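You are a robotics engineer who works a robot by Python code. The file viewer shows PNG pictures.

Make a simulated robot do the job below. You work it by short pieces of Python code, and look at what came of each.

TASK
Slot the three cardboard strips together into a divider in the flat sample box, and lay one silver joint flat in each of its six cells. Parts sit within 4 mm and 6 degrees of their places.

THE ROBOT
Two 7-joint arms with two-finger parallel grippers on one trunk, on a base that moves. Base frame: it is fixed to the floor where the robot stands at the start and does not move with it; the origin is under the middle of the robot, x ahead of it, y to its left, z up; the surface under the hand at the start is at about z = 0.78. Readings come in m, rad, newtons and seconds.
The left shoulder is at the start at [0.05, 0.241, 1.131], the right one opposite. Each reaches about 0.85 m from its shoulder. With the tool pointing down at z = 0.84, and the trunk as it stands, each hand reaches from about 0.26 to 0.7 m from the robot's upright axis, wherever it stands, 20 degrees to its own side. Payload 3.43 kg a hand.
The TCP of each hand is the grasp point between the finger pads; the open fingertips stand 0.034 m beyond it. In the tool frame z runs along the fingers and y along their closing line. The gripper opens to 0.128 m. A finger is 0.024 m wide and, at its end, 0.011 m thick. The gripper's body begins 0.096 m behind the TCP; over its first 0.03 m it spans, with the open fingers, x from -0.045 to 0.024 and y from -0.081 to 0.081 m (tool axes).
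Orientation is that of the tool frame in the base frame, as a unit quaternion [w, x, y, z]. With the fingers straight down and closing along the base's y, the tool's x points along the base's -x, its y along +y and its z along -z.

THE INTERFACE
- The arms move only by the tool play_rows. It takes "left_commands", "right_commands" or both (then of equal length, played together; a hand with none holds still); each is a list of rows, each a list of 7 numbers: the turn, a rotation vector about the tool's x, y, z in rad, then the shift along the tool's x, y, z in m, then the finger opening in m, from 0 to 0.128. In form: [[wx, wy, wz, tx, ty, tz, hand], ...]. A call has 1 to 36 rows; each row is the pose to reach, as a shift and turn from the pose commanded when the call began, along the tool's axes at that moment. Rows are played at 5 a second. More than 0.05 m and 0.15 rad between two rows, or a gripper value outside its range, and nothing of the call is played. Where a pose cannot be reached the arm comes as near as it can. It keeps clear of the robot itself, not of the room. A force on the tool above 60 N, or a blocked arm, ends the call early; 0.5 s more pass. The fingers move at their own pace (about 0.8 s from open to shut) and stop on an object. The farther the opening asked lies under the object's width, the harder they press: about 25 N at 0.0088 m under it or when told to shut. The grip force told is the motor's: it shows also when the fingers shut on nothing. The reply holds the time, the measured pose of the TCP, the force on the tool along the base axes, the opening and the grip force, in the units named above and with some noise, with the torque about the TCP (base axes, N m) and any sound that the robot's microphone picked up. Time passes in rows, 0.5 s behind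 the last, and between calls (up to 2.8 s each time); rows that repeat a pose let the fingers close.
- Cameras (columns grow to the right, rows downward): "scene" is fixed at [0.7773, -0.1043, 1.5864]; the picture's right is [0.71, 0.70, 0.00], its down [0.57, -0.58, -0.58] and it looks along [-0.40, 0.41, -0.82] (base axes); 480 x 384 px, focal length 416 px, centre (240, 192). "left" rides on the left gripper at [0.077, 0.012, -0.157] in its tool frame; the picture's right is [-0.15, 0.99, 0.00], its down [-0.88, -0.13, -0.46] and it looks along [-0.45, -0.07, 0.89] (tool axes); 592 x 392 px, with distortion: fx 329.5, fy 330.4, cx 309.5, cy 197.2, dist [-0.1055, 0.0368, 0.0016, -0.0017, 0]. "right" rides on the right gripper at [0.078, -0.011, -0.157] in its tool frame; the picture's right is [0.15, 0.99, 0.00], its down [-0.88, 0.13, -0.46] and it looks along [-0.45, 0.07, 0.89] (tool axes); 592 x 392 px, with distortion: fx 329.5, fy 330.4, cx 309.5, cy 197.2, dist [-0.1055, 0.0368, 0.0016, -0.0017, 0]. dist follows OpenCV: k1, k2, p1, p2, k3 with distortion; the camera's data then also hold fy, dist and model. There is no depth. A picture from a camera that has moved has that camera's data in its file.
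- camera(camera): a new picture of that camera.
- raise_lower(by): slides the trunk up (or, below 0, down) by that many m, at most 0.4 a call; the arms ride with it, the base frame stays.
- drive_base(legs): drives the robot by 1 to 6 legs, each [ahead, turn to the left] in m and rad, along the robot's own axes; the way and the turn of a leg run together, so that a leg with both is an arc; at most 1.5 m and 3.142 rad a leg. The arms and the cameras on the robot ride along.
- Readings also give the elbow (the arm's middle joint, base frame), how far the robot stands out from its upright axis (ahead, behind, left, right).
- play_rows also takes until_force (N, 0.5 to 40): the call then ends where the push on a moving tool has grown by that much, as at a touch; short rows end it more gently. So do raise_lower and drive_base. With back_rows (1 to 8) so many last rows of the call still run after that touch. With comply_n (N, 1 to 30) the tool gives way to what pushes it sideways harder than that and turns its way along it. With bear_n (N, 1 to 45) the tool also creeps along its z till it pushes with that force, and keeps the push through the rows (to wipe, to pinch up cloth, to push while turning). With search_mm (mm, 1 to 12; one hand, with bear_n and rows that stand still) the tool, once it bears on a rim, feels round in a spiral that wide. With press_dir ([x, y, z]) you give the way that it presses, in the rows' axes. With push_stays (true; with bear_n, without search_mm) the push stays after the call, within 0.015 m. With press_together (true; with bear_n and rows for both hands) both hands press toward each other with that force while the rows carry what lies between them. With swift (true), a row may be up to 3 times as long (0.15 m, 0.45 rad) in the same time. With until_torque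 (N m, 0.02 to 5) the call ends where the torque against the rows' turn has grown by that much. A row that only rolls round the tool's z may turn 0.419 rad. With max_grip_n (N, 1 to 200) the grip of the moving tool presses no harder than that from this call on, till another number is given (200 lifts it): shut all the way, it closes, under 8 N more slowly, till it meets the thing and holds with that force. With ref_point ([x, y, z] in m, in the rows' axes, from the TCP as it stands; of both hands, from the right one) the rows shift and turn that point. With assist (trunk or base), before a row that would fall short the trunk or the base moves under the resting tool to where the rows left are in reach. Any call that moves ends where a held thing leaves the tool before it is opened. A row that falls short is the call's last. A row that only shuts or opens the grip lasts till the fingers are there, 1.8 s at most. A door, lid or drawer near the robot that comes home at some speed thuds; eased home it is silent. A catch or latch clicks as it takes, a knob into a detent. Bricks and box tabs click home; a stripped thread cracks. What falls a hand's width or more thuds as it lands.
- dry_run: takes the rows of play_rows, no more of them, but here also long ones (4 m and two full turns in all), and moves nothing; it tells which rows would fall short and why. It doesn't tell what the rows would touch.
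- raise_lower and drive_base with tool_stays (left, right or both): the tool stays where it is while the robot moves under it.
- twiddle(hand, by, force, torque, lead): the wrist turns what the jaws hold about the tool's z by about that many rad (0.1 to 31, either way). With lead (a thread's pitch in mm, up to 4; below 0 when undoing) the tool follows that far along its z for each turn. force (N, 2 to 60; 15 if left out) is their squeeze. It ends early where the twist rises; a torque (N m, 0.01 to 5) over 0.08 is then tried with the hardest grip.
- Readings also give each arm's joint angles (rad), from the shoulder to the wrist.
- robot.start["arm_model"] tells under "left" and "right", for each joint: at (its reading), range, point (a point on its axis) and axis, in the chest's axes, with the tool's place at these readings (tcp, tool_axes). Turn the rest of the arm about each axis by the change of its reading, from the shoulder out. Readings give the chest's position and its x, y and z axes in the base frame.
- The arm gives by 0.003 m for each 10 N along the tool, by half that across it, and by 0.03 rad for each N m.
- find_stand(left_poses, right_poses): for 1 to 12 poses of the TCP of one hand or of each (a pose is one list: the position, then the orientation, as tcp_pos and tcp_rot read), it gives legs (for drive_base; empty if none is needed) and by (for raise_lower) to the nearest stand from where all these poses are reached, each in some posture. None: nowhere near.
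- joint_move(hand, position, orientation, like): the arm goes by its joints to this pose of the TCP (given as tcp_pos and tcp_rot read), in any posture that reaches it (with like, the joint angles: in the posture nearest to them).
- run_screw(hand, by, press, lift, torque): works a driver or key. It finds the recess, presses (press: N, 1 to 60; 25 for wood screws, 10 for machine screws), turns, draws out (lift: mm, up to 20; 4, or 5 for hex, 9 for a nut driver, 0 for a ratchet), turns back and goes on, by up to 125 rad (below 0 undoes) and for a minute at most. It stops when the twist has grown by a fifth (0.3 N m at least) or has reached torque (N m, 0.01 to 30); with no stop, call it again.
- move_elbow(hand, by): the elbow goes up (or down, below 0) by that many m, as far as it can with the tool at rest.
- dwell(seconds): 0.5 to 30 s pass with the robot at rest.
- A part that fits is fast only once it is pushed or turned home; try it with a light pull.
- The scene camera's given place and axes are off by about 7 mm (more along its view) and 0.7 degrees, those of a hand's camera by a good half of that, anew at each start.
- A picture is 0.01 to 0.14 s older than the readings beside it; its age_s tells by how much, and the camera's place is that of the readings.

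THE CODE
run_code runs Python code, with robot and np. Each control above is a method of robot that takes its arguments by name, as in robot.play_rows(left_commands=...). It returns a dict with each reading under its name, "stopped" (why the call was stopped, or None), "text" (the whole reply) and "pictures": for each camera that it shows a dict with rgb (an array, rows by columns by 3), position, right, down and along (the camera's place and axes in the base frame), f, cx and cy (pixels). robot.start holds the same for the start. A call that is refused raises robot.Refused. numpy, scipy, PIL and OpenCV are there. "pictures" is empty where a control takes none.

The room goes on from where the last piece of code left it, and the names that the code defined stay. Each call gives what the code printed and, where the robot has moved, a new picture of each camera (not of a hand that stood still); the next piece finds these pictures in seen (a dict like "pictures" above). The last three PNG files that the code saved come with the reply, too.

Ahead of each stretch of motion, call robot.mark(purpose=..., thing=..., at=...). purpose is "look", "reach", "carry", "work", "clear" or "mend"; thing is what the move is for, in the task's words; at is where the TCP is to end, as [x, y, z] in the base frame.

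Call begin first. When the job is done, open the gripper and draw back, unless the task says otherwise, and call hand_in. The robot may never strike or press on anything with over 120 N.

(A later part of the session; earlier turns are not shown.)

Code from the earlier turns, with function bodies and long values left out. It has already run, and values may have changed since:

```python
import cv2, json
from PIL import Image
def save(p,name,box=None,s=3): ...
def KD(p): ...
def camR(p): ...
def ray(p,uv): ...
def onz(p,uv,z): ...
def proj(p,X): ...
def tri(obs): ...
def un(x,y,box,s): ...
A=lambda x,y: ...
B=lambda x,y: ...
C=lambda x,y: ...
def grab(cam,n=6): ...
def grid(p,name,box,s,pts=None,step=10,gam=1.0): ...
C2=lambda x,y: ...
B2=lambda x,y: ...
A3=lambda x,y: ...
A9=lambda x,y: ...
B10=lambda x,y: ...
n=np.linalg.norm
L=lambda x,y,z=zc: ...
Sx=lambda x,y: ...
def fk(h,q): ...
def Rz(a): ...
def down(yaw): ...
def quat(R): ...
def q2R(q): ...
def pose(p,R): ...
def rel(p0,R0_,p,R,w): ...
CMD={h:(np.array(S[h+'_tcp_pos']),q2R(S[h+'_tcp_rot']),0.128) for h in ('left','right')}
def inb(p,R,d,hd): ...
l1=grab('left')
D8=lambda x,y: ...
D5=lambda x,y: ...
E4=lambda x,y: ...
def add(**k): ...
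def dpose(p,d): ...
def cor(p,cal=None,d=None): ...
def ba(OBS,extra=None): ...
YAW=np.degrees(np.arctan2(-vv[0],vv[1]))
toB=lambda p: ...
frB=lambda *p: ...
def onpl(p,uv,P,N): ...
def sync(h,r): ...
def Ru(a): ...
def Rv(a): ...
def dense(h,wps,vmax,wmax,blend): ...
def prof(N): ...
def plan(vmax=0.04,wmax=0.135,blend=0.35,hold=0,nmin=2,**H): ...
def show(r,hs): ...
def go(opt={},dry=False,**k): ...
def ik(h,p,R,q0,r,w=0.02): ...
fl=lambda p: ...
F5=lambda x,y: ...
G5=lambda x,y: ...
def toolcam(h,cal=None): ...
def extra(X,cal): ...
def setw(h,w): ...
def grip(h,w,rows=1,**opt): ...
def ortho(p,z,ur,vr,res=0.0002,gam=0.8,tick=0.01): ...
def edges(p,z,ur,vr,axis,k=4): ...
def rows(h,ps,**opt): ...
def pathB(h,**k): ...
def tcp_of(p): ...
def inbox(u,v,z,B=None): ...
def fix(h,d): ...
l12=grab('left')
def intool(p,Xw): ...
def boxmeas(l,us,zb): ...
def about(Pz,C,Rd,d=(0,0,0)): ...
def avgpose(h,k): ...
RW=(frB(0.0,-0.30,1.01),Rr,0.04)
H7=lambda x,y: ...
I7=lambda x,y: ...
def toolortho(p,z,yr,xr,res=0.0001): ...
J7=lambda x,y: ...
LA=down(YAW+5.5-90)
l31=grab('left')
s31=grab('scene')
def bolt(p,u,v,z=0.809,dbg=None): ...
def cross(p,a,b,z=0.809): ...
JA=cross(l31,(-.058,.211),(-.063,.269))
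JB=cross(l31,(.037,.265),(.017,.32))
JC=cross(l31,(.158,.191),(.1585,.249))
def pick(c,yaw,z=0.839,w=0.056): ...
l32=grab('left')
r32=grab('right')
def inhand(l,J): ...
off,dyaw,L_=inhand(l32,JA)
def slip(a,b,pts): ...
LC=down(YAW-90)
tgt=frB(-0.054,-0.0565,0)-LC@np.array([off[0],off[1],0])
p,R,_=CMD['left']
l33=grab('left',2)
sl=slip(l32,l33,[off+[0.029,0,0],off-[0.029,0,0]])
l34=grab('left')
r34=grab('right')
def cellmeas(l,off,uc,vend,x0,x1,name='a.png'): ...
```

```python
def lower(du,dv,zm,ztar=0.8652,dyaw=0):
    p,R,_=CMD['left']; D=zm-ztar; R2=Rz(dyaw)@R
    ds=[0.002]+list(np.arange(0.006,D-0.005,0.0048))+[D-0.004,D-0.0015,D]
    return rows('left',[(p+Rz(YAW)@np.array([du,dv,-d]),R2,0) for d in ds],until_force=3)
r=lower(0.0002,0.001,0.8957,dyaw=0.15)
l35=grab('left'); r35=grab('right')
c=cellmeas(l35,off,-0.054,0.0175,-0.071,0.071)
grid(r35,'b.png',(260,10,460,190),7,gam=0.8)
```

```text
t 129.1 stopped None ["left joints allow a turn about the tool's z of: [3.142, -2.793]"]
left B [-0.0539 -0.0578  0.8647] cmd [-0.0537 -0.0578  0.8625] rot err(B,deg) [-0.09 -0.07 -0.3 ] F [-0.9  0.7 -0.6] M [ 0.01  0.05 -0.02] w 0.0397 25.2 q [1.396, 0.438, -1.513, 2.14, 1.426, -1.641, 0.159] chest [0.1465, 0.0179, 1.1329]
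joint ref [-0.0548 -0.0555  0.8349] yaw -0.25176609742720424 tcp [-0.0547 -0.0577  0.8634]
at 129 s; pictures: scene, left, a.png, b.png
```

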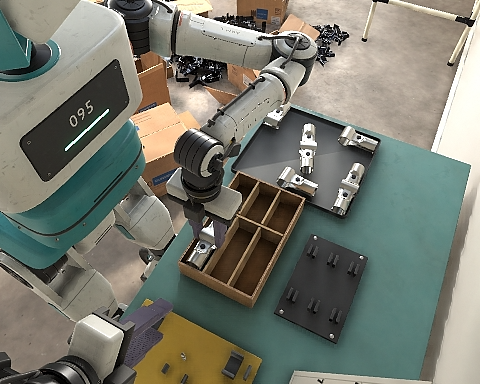

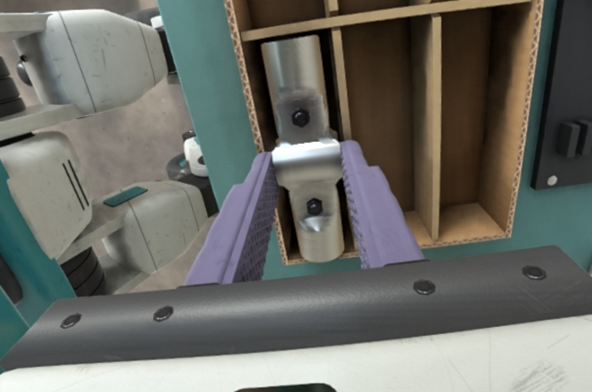

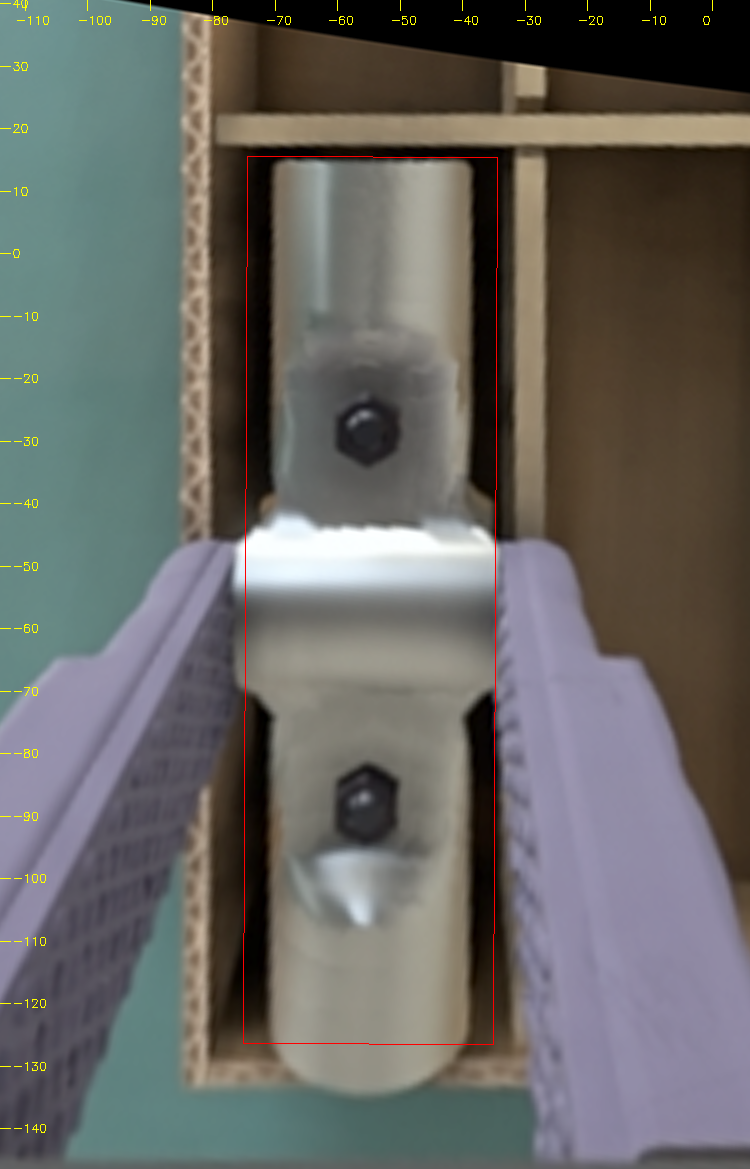

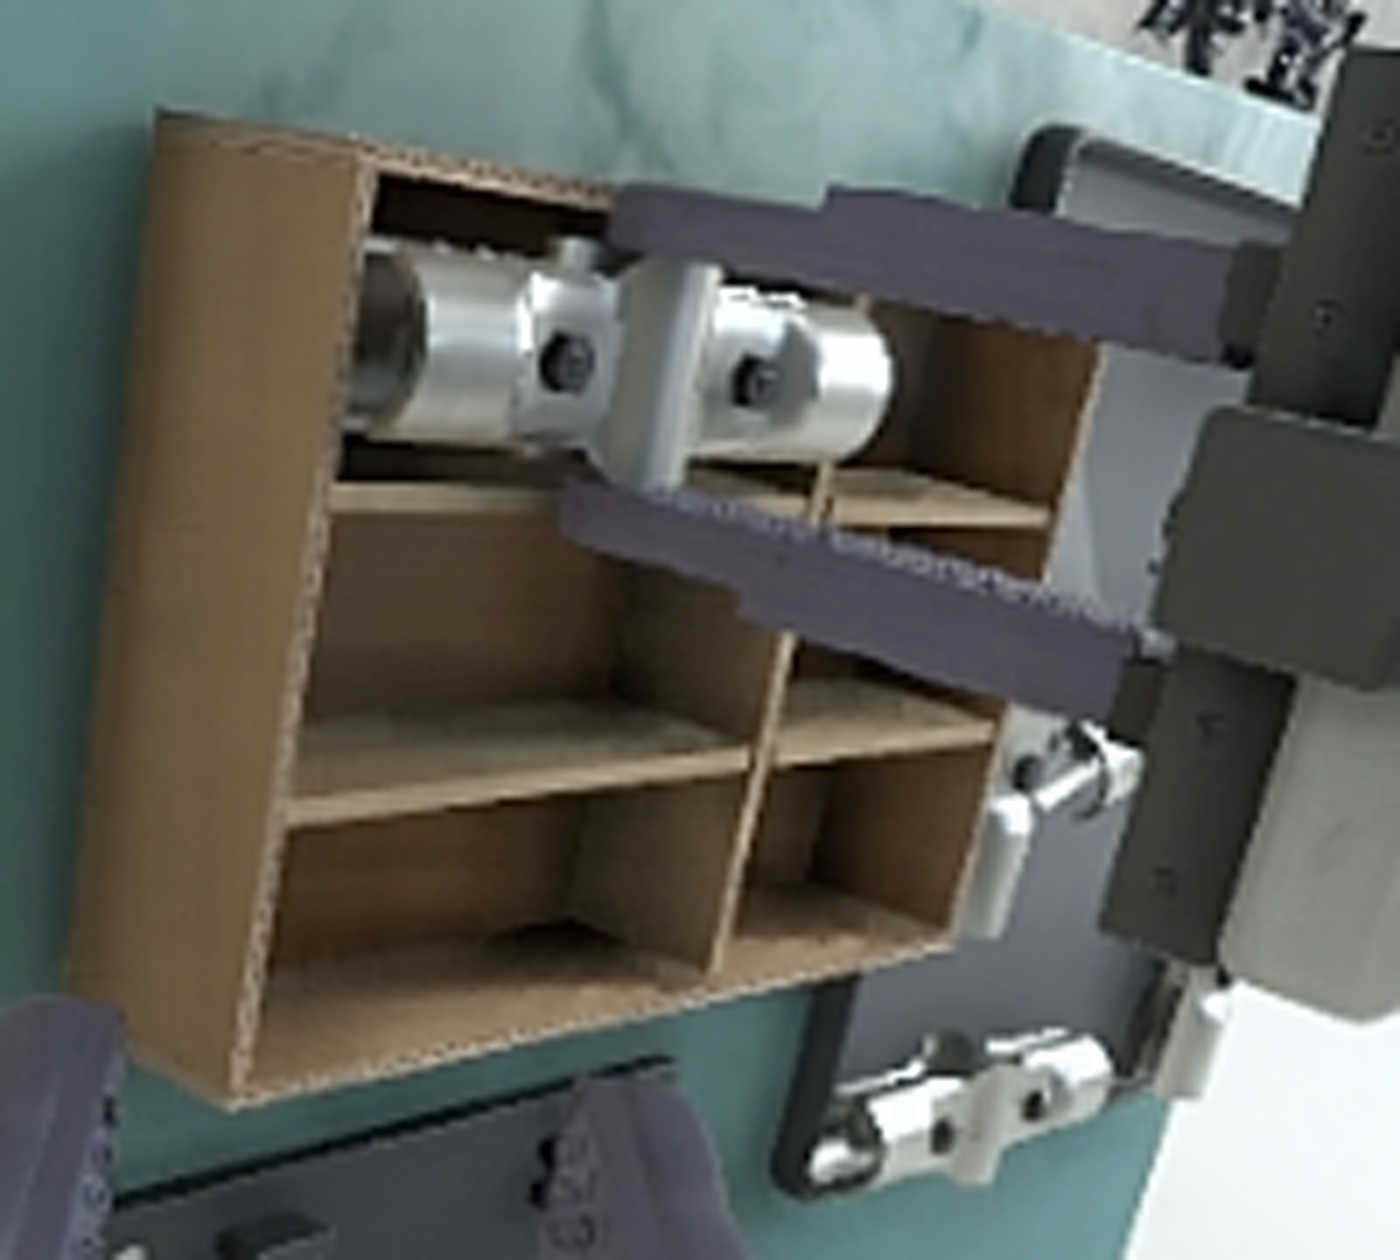

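```python
def release(thing,up=0.0005):
    p,R,_=CMD['left']; robot.mark(purpose='clear',thing=thing,at=fl(p+[0,0,0.04]))
    return rows('left',[(p+[0,0,up],R,0.056)])
r=release('first long silver joint',0.0008)
l36=grab('left'); r36=grab('right')
Image.fromarray(ortho(l36,0.8285,(-0.1,0.1),(-0.145,0.04),0.00016)).save('a.png')
grid(r36,'b.png',(260,10,460,190),7,gam=0.8)
```

```text
t 129.9 stopped None ["left joints allow a turn about the tool's z of: [3.142, -2.793]"]
left B [-0.0539 -0.0578  0.8648] cmd [-0.0537 -0.0578  0.8633] rot err(B,deg) [-0.02 -0.16  0.27] F [-0.1 -0.2  0. ] M [ 0.01 -0.   -0.05] w 0.0558 0.1 q [1.395, 0.438, -1.513, 2.14, 1.426, -1.642, 0.168] chest [0.1464, 0.0179, 1.1329]
at 130 s; pictures: scene, left, a.png, b.png
```

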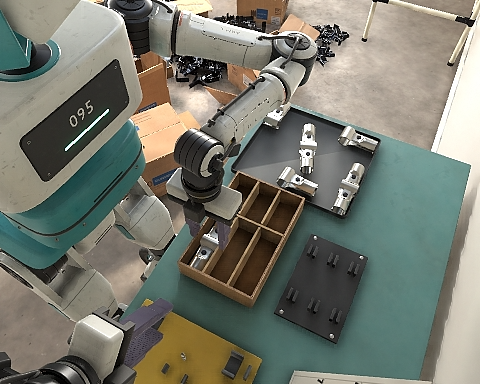

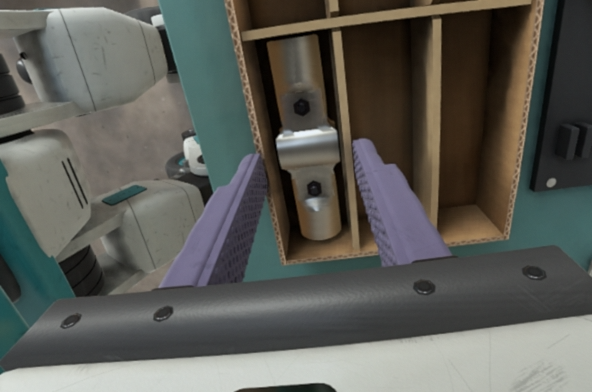

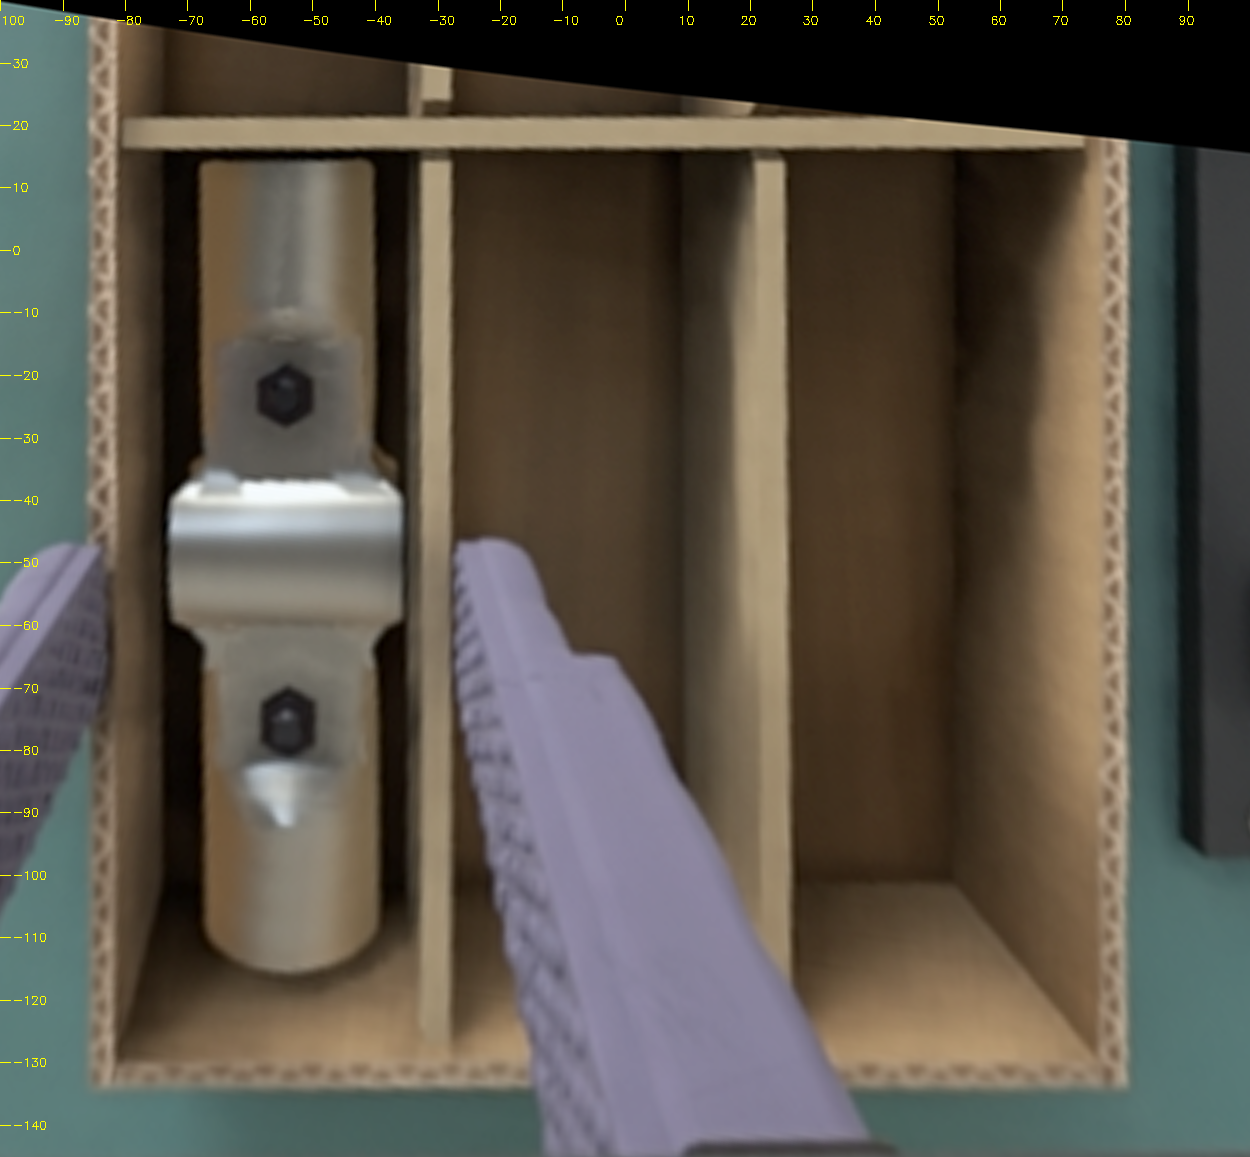

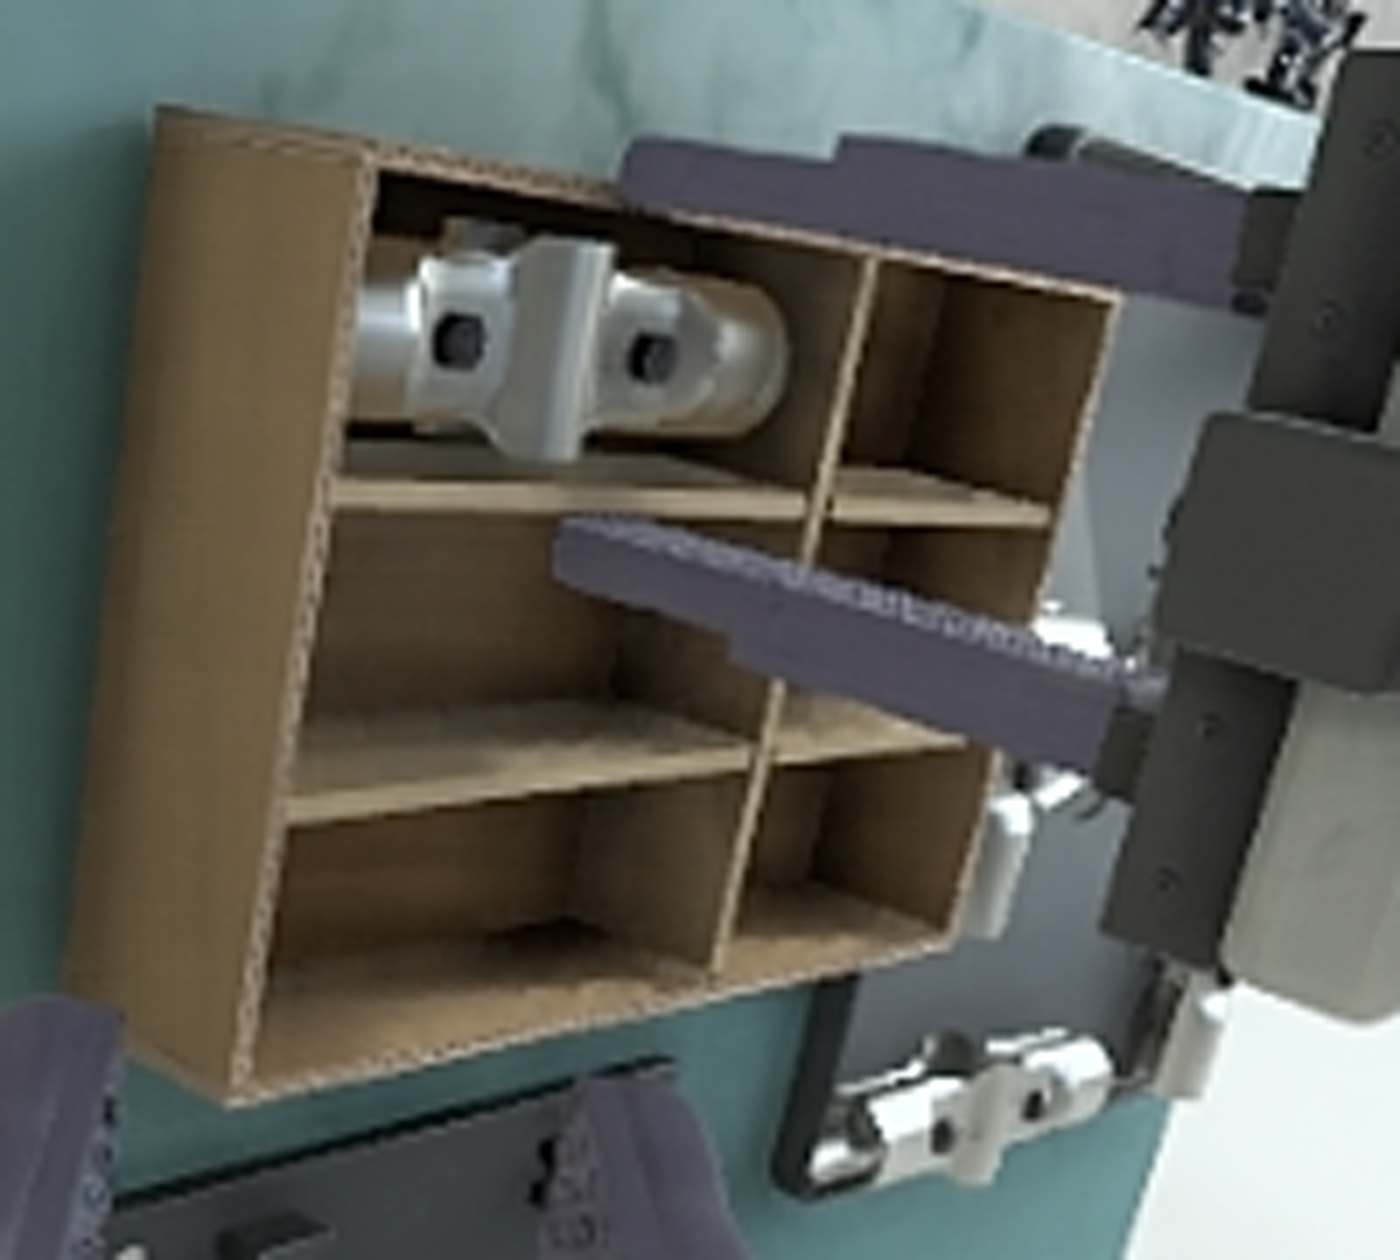

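```python
fix('left',[0,0,0.001])
def fetch(c,yaw,thing,z=0.838):
    p0,R0_,_=CMD['left']; p=frB(c[0],c[1],z); R=down(YAW+yaw-90)
    robot.mark(purpose='reach',thing=thing,at=fl(p))
    r=go(left=[(np.r_[p0[:2],0.91],R0_,0.058),(np.r_[p[:2],0.905],R,0.058),(p,R,0.058)],vmax=0.028,blend=0.55)
    r=grip('left',0.0)
    assert 0.037<r['left_grip_width']<0.043
    return grab('left')
def carry(off,cell,thing,R=None):
    R2=LC if R is None else R
    tgt=frB(cell[0],cell[1],0)-R2@np.array([off[0],off[1],0]); p,R,_=CMD['left']
    robot.mark(purpose='carry',thing=thing,at=fl(tgt+[0,0,0.865]))
    go(left=[(np.r_[p[:2],0.935],R,0),(tgt+[0,0,0.93],R2,0),(tgt+[0,0,0.895],R2,0)],vmax=0.026,blend=0.55)
    return grab('left')
l37=fetch(JB[0]+[0.0004,0],JB[1],'second long silver joint')
off,dyaw,L_=inhand(l37,JB); print(off,dyaw,L_); assert abs(off[0])<0.005 and abs(dyaw)<1
l38=carry(off,(-0.002,-0.0565),'second long silver joint')
print(slip(l37,l38,[off+[0.029,0,0],off-[0.029,0,0]]))
c=cellmeas(l38,off,0,0.0175,-0.071,0.071)
print(edges(l38,0.828,(-.04,-.022),(-.02,.01),'u'),edges(l38,0.828,(.019,.035),(-.02,.01),'u'),edges(l38,0.828,(-.015,.015),(.005,.03),'v'))
```

```text
t 134.2 stopped None ["left joints allow a turn about the tool's z of: [2.269, -3.665]"]
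left B [0.026  0.2941 0.8385] cmd [0.0266 0.2925 0.838 ] rot err(B,deg) [-0.23 -0.41  0.03] F [-0.5 -0.2 -0.2] M [0.02 0.02 0.02] w 0.0586 0.2 q [1.223, 1.408, -1.384, 1.943, 1.461, -1.442, -0.654] chest [0.1467, 0.0179, 1.1333]
t 135.3 stopped None ['left_mean force: [0.19, -0.04, 0.25]', 'right_mean force: [0.27, -0.24, -0.14]', "left joints allow a turn about the tool's z of: [2.269, -3.665]"]
left B [0.026  0.2939 0.8385] cmd [0.0266 0.2925 0.838 ] rot err(B,deg) [-0.23 -0.41  0.03] F [-0.5  0.6 -1.2] M [ 0.05 -0.03  0.02] w 0.0395 25.1 q [1.223, 1.408, -1.384, 1.943, 1.461, -1.442, -0.653] chest [0.1468, 0.0179, 1.1332]
[-0.0011 -0.0002  0.0298] -0.0397976087309182 0.057994713906863456
t 140.0 stopped None ["left joints allow a turn about the tool's z of: [2.967, -2.967]"]
left B [-0.0026 -0.0555  0.8939] cmd [-0.0018 -0.0554  0.895 ] rot err(B,deg) [ 0.04 -0.25  0.1 ] F [ 0.  -0.3 -2.1] M [-0.02  0.01 -0.04] w 0.0395 25.3 q [1.454, 0.445, -1.454, 1.986, 1.496, -1.677, 0.003] chest [0.1465, 0.0178, 1.133]
[[0.   0.   0.97]
 [0.   1.   0.89]]
joint ref [-0.004  -0.0558  0.8638] yaw 0.11539742258442955 tcp [-0.0041 -0.0548  0.8935]
[(-34.5, -4.7), (-31.7, 13.2), (-26.9, -8.1), (-24.1, 5.0)] [(19.9, 5.4), (22.5, 9.9), (27.2, -14.1), (28.6, 1.2)] [(23.9, -1.1), (22.5, 14.9), (17.7, -16.1), (14.7, 10.5)]
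at 140 s; pictures: scene, left, a.png
```

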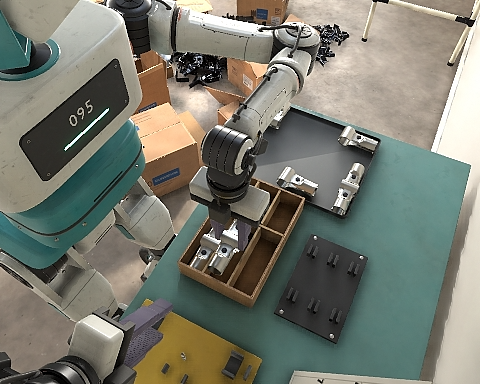

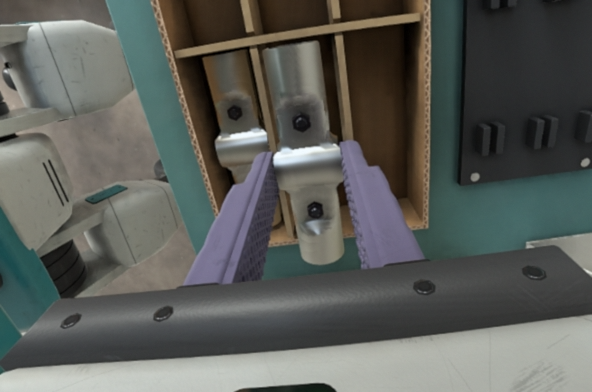

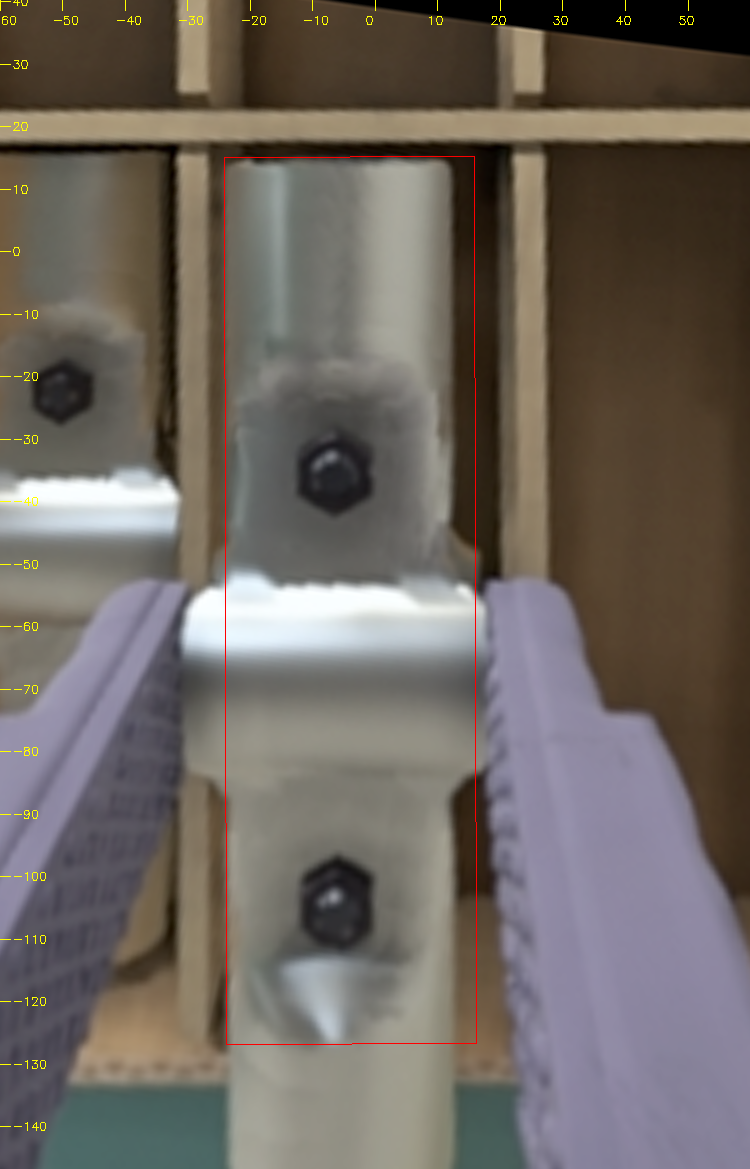

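```python
r=lower(0.0016,-0.0006,0.8937,0.8648)
assert not r['stopped']
l39=grab('left',3); sl=slip(l37,l39,[off+[0.029,0,0],off-[0.029,0,0]]); print(sl)
c=cellmeas(l39,off,0,0.0175,-0.071,0.071)
assert abs(sl[:,:2]).max()<=1 and abs(c[0]+0.002)<0.003 and abs(c[1]+0.0563)<0.0025
r=release('second long silver joint')
l40=grab('left'); Image.fromarray(ortho(l40,0.8285,(-0.1,0.1),(-0.145,0.04),0.00016)).save('b.png')
```

```text
t 141.9 stopped None ["left joints allow a turn about the tool's z of: [2.967, -3.142]"]
left B [ 0.0003 -0.0561  0.8661] cmd [-0.0002 -0.056   0.8661] rot err(B,deg) [ 0.21 -0.28  0.1 ] F [ 1.1  1.1 -0.7] M [ 0.   -0.02 -0.02] w 0.0395 24.8 q [1.403, 0.445, -1.496, 1.972, 1.428, -1.635, -0.012] chest [0.1465, 0.0178, 1.133]
[[0.   0.   0.97]
 [0.   1.   0.88]]
joint ref [-0.0003 -0.0574  0.8355] yaw -0.007476540304837844 tcp [-0.0004 -0.0563  0.8653]
t 142.7 stopped None ["left joints allow a turn about the tool's z of: [2.967, -3.142]"]
left B [-0.    -0.056  0.867] cmd [-0.0002 -0.056   0.8666] rot err(B,deg) [ 0.04 -0.25  0.1 ] F [ 0.1 -0.4  0.2] M [ 0.02  0.03 -0.01] w 0.0557 0.1 q [1.405, 0.445, -1.494, 1.972, 1.429, -1.635, -0.012] chest [0.1464, 0.0178, 1.133]
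at 143 s; pictures: scene, left, a.png, b.png
```

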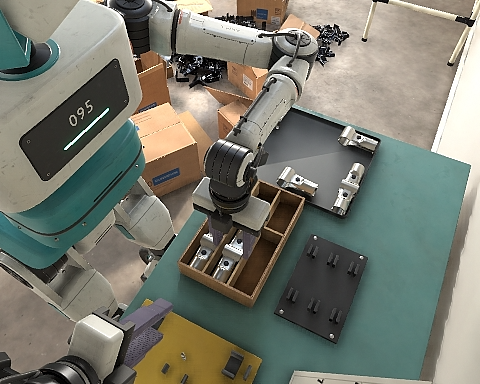

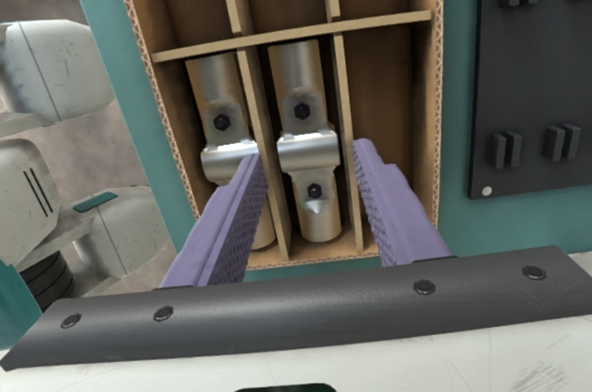

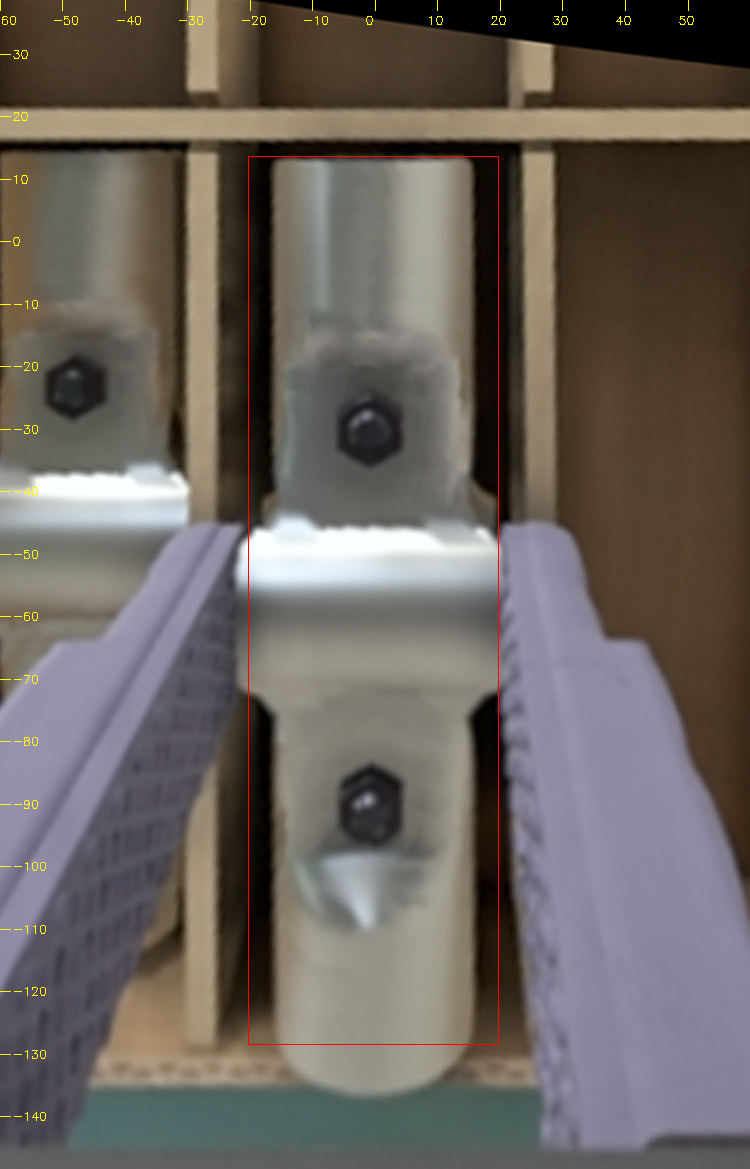

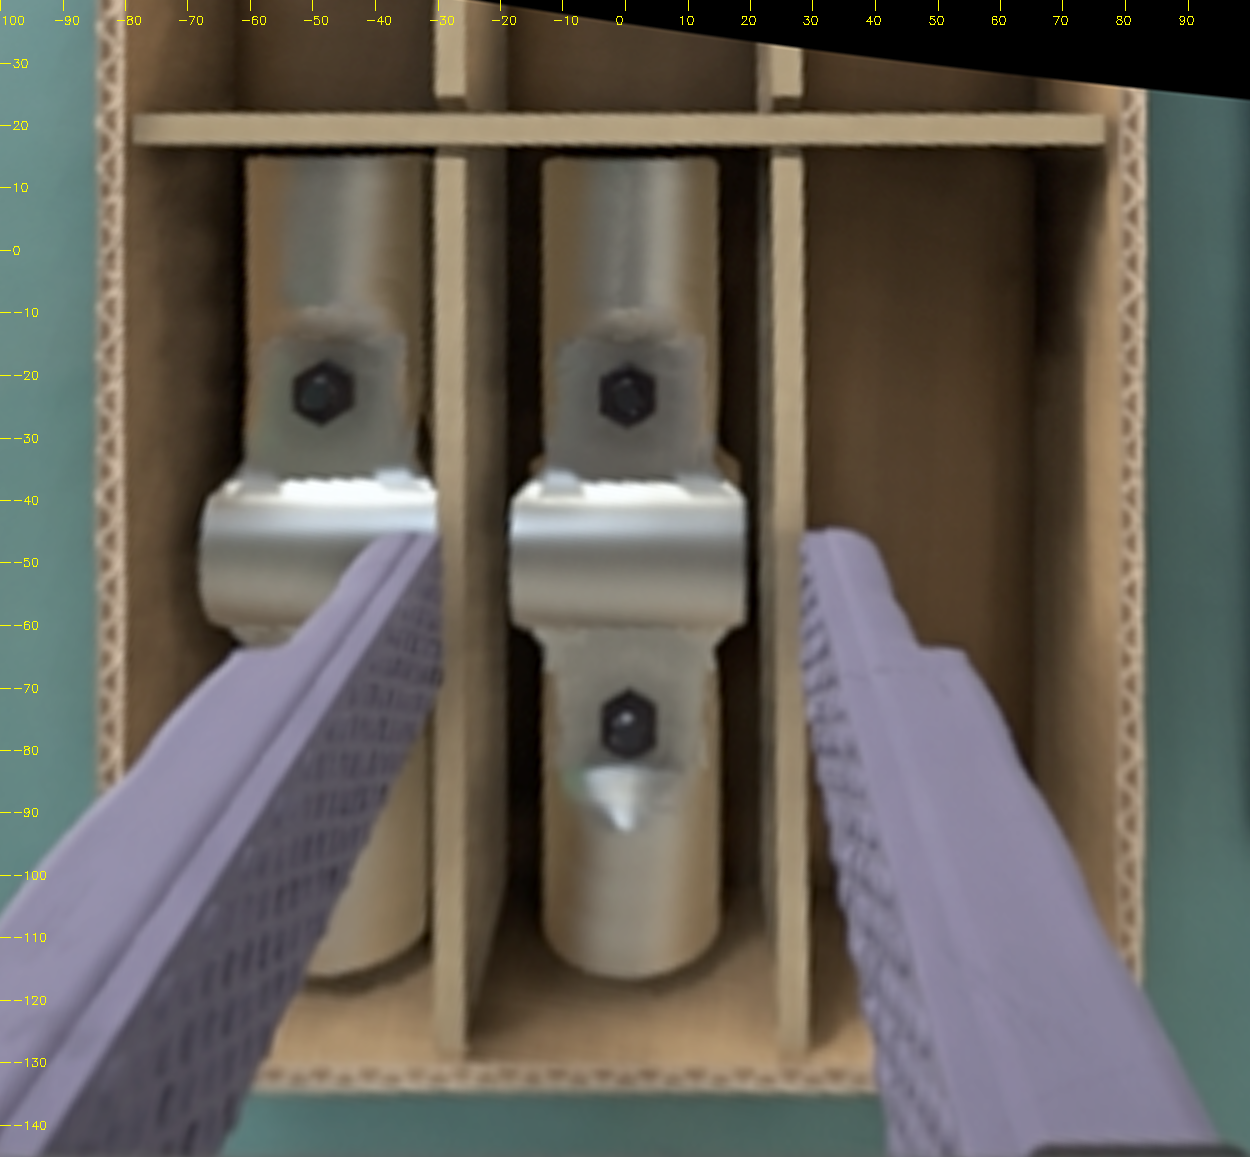

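```python
l41=fetch(JC[0]+[0.0005,-0.0005],JC[1],'third long silver joint')
off,dyaw,L_=inhand(l41,JC); print(off,dyaw,L_); assert abs(off[0])<0.005 and abs(dyaw)<1
l42=carry(off,(0.0535,-0.0567),'third long silver joint')
print(slip(l41,l42,[off+[0.029,0,0],off-[0.029,0,0]]))
c=cellmeas(l42,off,0.054,0.0175,-0.071,0.071)
print(edges(l42,0.828,(.019,.032),(-.02,.01),'u'),edges(l42,0.8295,(.074,.09),(-.02,.01),'u'),edges(l42,0.828,(.04,.065),(.005,.03),'v'))
Image.fromarray(ortho(l32,0.799,(-0.02,0.12),(0.13,0.23),0.00012)).save('b.png')
Image.fromarray(np.concatenate([ortho(l1,0.799,(-0.14,-0.06),(0.31,0.44),0.00015),ortho(l1,0.799,(0.06,0.19),(0.31,0.44),0.00015)],1)).save('c.png')
```

```text
t 146.7 stopped None ["left joints allow a turn about the tool's z of: [1.92, -4.014]"]
left B [0.1587 0.2194 0.8391] cmd [0.1578 0.2201 0.838 ] rot err(B,deg) [-0.12 -0.23  0.02] F [ 0.   0.1 -0.4] M [0.02 0.02 0.03] w 0.0586 0.0 q [1.365, 0.923, -1.449, 1.461, 1.45, -1.511, -1.005] chest [0.1464, 0.0178, 1.1335]
t 147.9 stopped None ['left_mean force: [-0.24, -0.07, 0.05]', 'right_mean force: [-0.05, 0.21, -0.16]', "left joints allow a turn about the tool's z of: [1.92, -4.014]"]
left B [0.1587 0.2195 0.8392] cmd [0.1578 0.2201 0.838 ] rot err(B,deg) [-0.14 -0.39  0.02] F [-0.8  0.5  0. ] M [0.02 0.03 0.03] w 0.0397 25.2 q [1.365, 0.923, -1.449, 1.461, 1.45, -1.511, -1.005] chest [0.1464, 0.0178, 1.1335]
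[ 0.0002 -0.0001  0.0294] -0.2493187376213748 0.05787033903258976
t 152.1 stopped None ["left joints allow a turn about the tool's z of: [2.793, -3.142]"]
left B [ 0.0512 -0.0569  0.8941] cmd [ 0.0536 -0.0569  0.895 ] rot err(B,deg) [ 0.11 -0.34 -0.06] F [ 0.6 -0.4 -1.9] M [0.03 0.02 0.01] w 0.0397 24.7 q [1.468, 0.417, -1.454, 1.785, 1.489, -1.665, -0.169] chest [0.1464, 0.0179, 1.1313]
[[0.   0.   0.99]
 [0.   0.   0.97]]
joint ref [ 0.0506 -0.0566  0.8633] yaw -0.03306330232478752 tcp [ 0.0505 -0.0568  0.8926]
[(19.8, -4.8), (23.6, 13.6), (28.5, -9.3), (31.1, 5.9)] [(75.1, 4.3), (78.2, 7.2), (81.3, 4.7), (82.7, -12.7)] [(22.9, -1.1), (21.5, 14.7), (16.7, -15.6), (13.5, 12.9)]
at 152 s; pictures: scene, left, a.png, b.png, c.png
```

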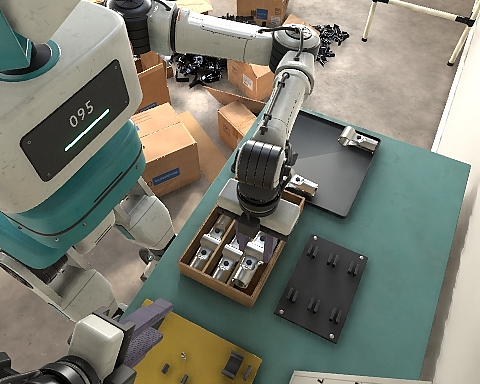

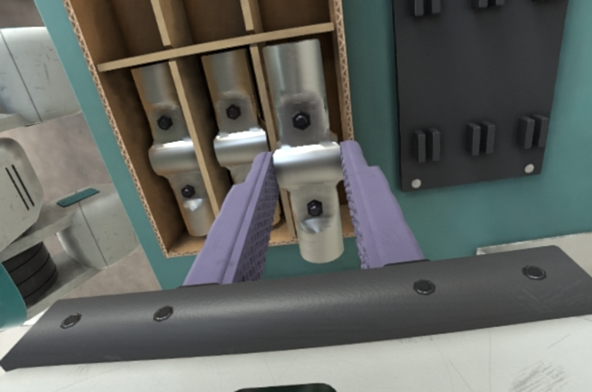

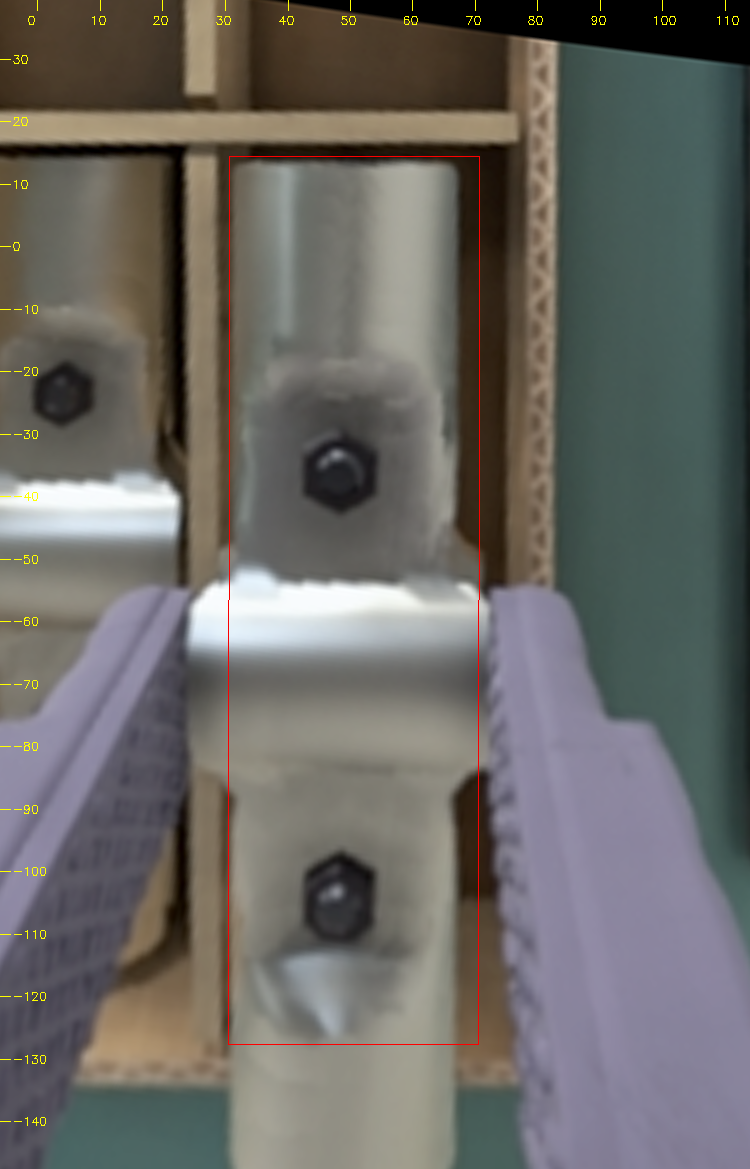

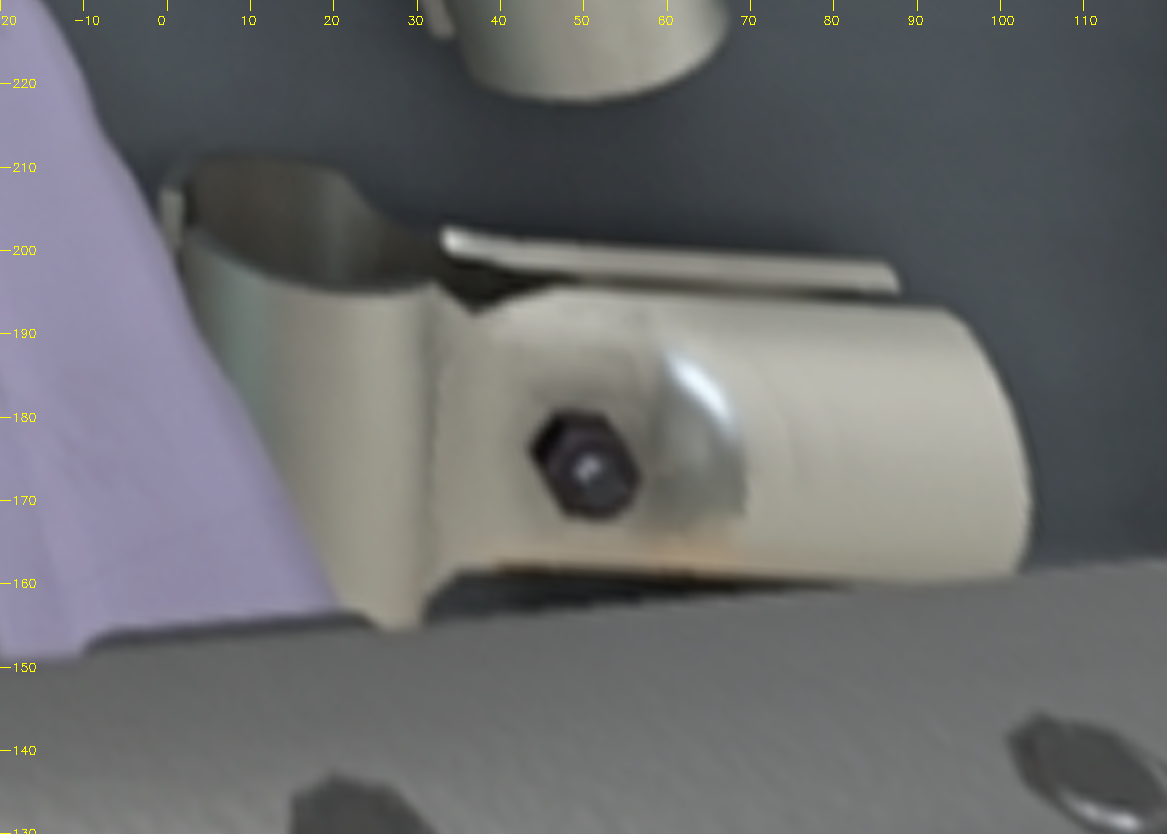

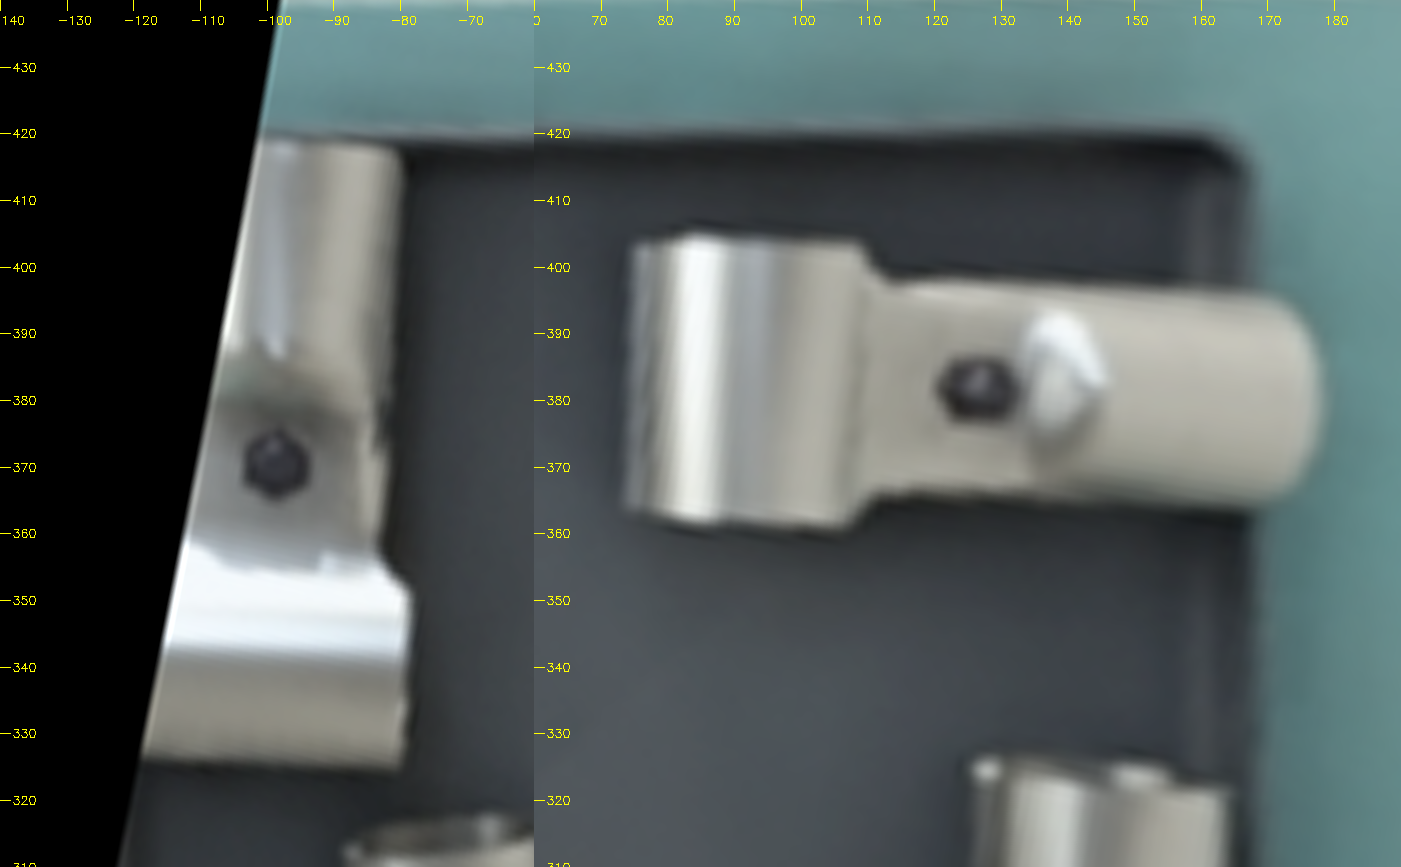

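```python
r=lower(0.0025,-0.0005,0.8933,0.8655,dyaw=0.2)
assert not r['stopped']
l43=grab('left',3); sl=slip(l41,l43,[off+[0.029,0,0],off-[0.029,0,0]]); print(sl)
c=cellmeas(l43,off,0.054,0.0175,-0.071,0.071)
assert abs(sl[:,:2]).max()<=1 and abs(c[0]-0.0534)<0.003 and abs(c[1]+0.0568)<0.0025
r=release('third long silver joint')
l44=grab('left'); Image.fromarray(ortho(l44,0.8285,(-0.1,0.1),(-0.145,0.04),0.00016)).save('b.png')
print(bolt(l12,.045,.181),bolt(l32,.045,.181))
for nm,c_,yw in [('b2',(0.015,0.1835),-94.5),('b9',(0.101,0.376),-93),('b5',(-0.091,0.335),-3)]:
    p=frB(*c_,0.838); R=down(YAW+yw-90); p0,R0_,_=CMD['left']
    go(left=[(np.r_[p0[:2],0.91],R0_,0.058),(np.r_[p[:2],0.905],R,0.058),(p,R,0.058)],vmax=0.028,blend=0.55,dry=True)
    print(nm,ik('left',p,R,np.array(r['left_joint angles'])+[0,0,0,0,0,0,np.radians(yw)],r)[0])
```

```text
t 154.2 stopped None ["left joints allow a turn about the tool's z of: [2.793, -3.316]"]
left B [ 0.0551 -0.0578  0.867 ] cmd [ 0.0561 -0.0574  0.8672] rot err(B,deg) [ 0.11 -0.34 -0.1 ] F [ 0.3 -0.7 -1.9] M [-0.01 -0.01  0.03] w 0.0397 25.0 q [1.428, 0.412, -1.497, 1.763, 1.44, -1.611, -0.185] chest [0.1459, 0.0184, 1.1331]
[[0.   0.   0.99]
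 [0.   0.   0.98]]
joint ref [ 0.0548 -0.0577  0.8378] yaw 0.04728187971166664 tcp [ 0.0547 -0.0579  0.8672]
t 154.8 stopped None ["left joints allow a turn about the tool's z of: [2.793, -3.316]"]
left B [ 0.0553 -0.0578  0.8674] cmd [ 0.0561 -0.0574  0.8677] rot err(B,deg) [ 0.11 -0.34 -0.1 ] F [-0.6  0.3 -1.2] M [-0.03 -0.    0.  ] w 0.0558 0.1 q [1.428, 0.412, -1.496, 1.763, 1.44, -1.613, -0.185] chest [0.1458, 0.0184, 1.1332]
[0.045  0.1815] [0.0449 0.1814]
19 rows; every row is in reach
b2 [ 1.3551  1.1947 -1.5278  2.1005  1.4225 -1.4749 -2.2674]
22 rows; every row is in reach
b9 [ 1.36    1.2663 -1.485   1.4557  1.5213 -1.449  -2.9627]
21 rows; every row is in reach
b5 [ 1.3568  1.8281 -1.6155  2.2359  1.4566 -1.3397 -1.1618]
at 155 s; pictures: scene, left, a.png, b.png
```

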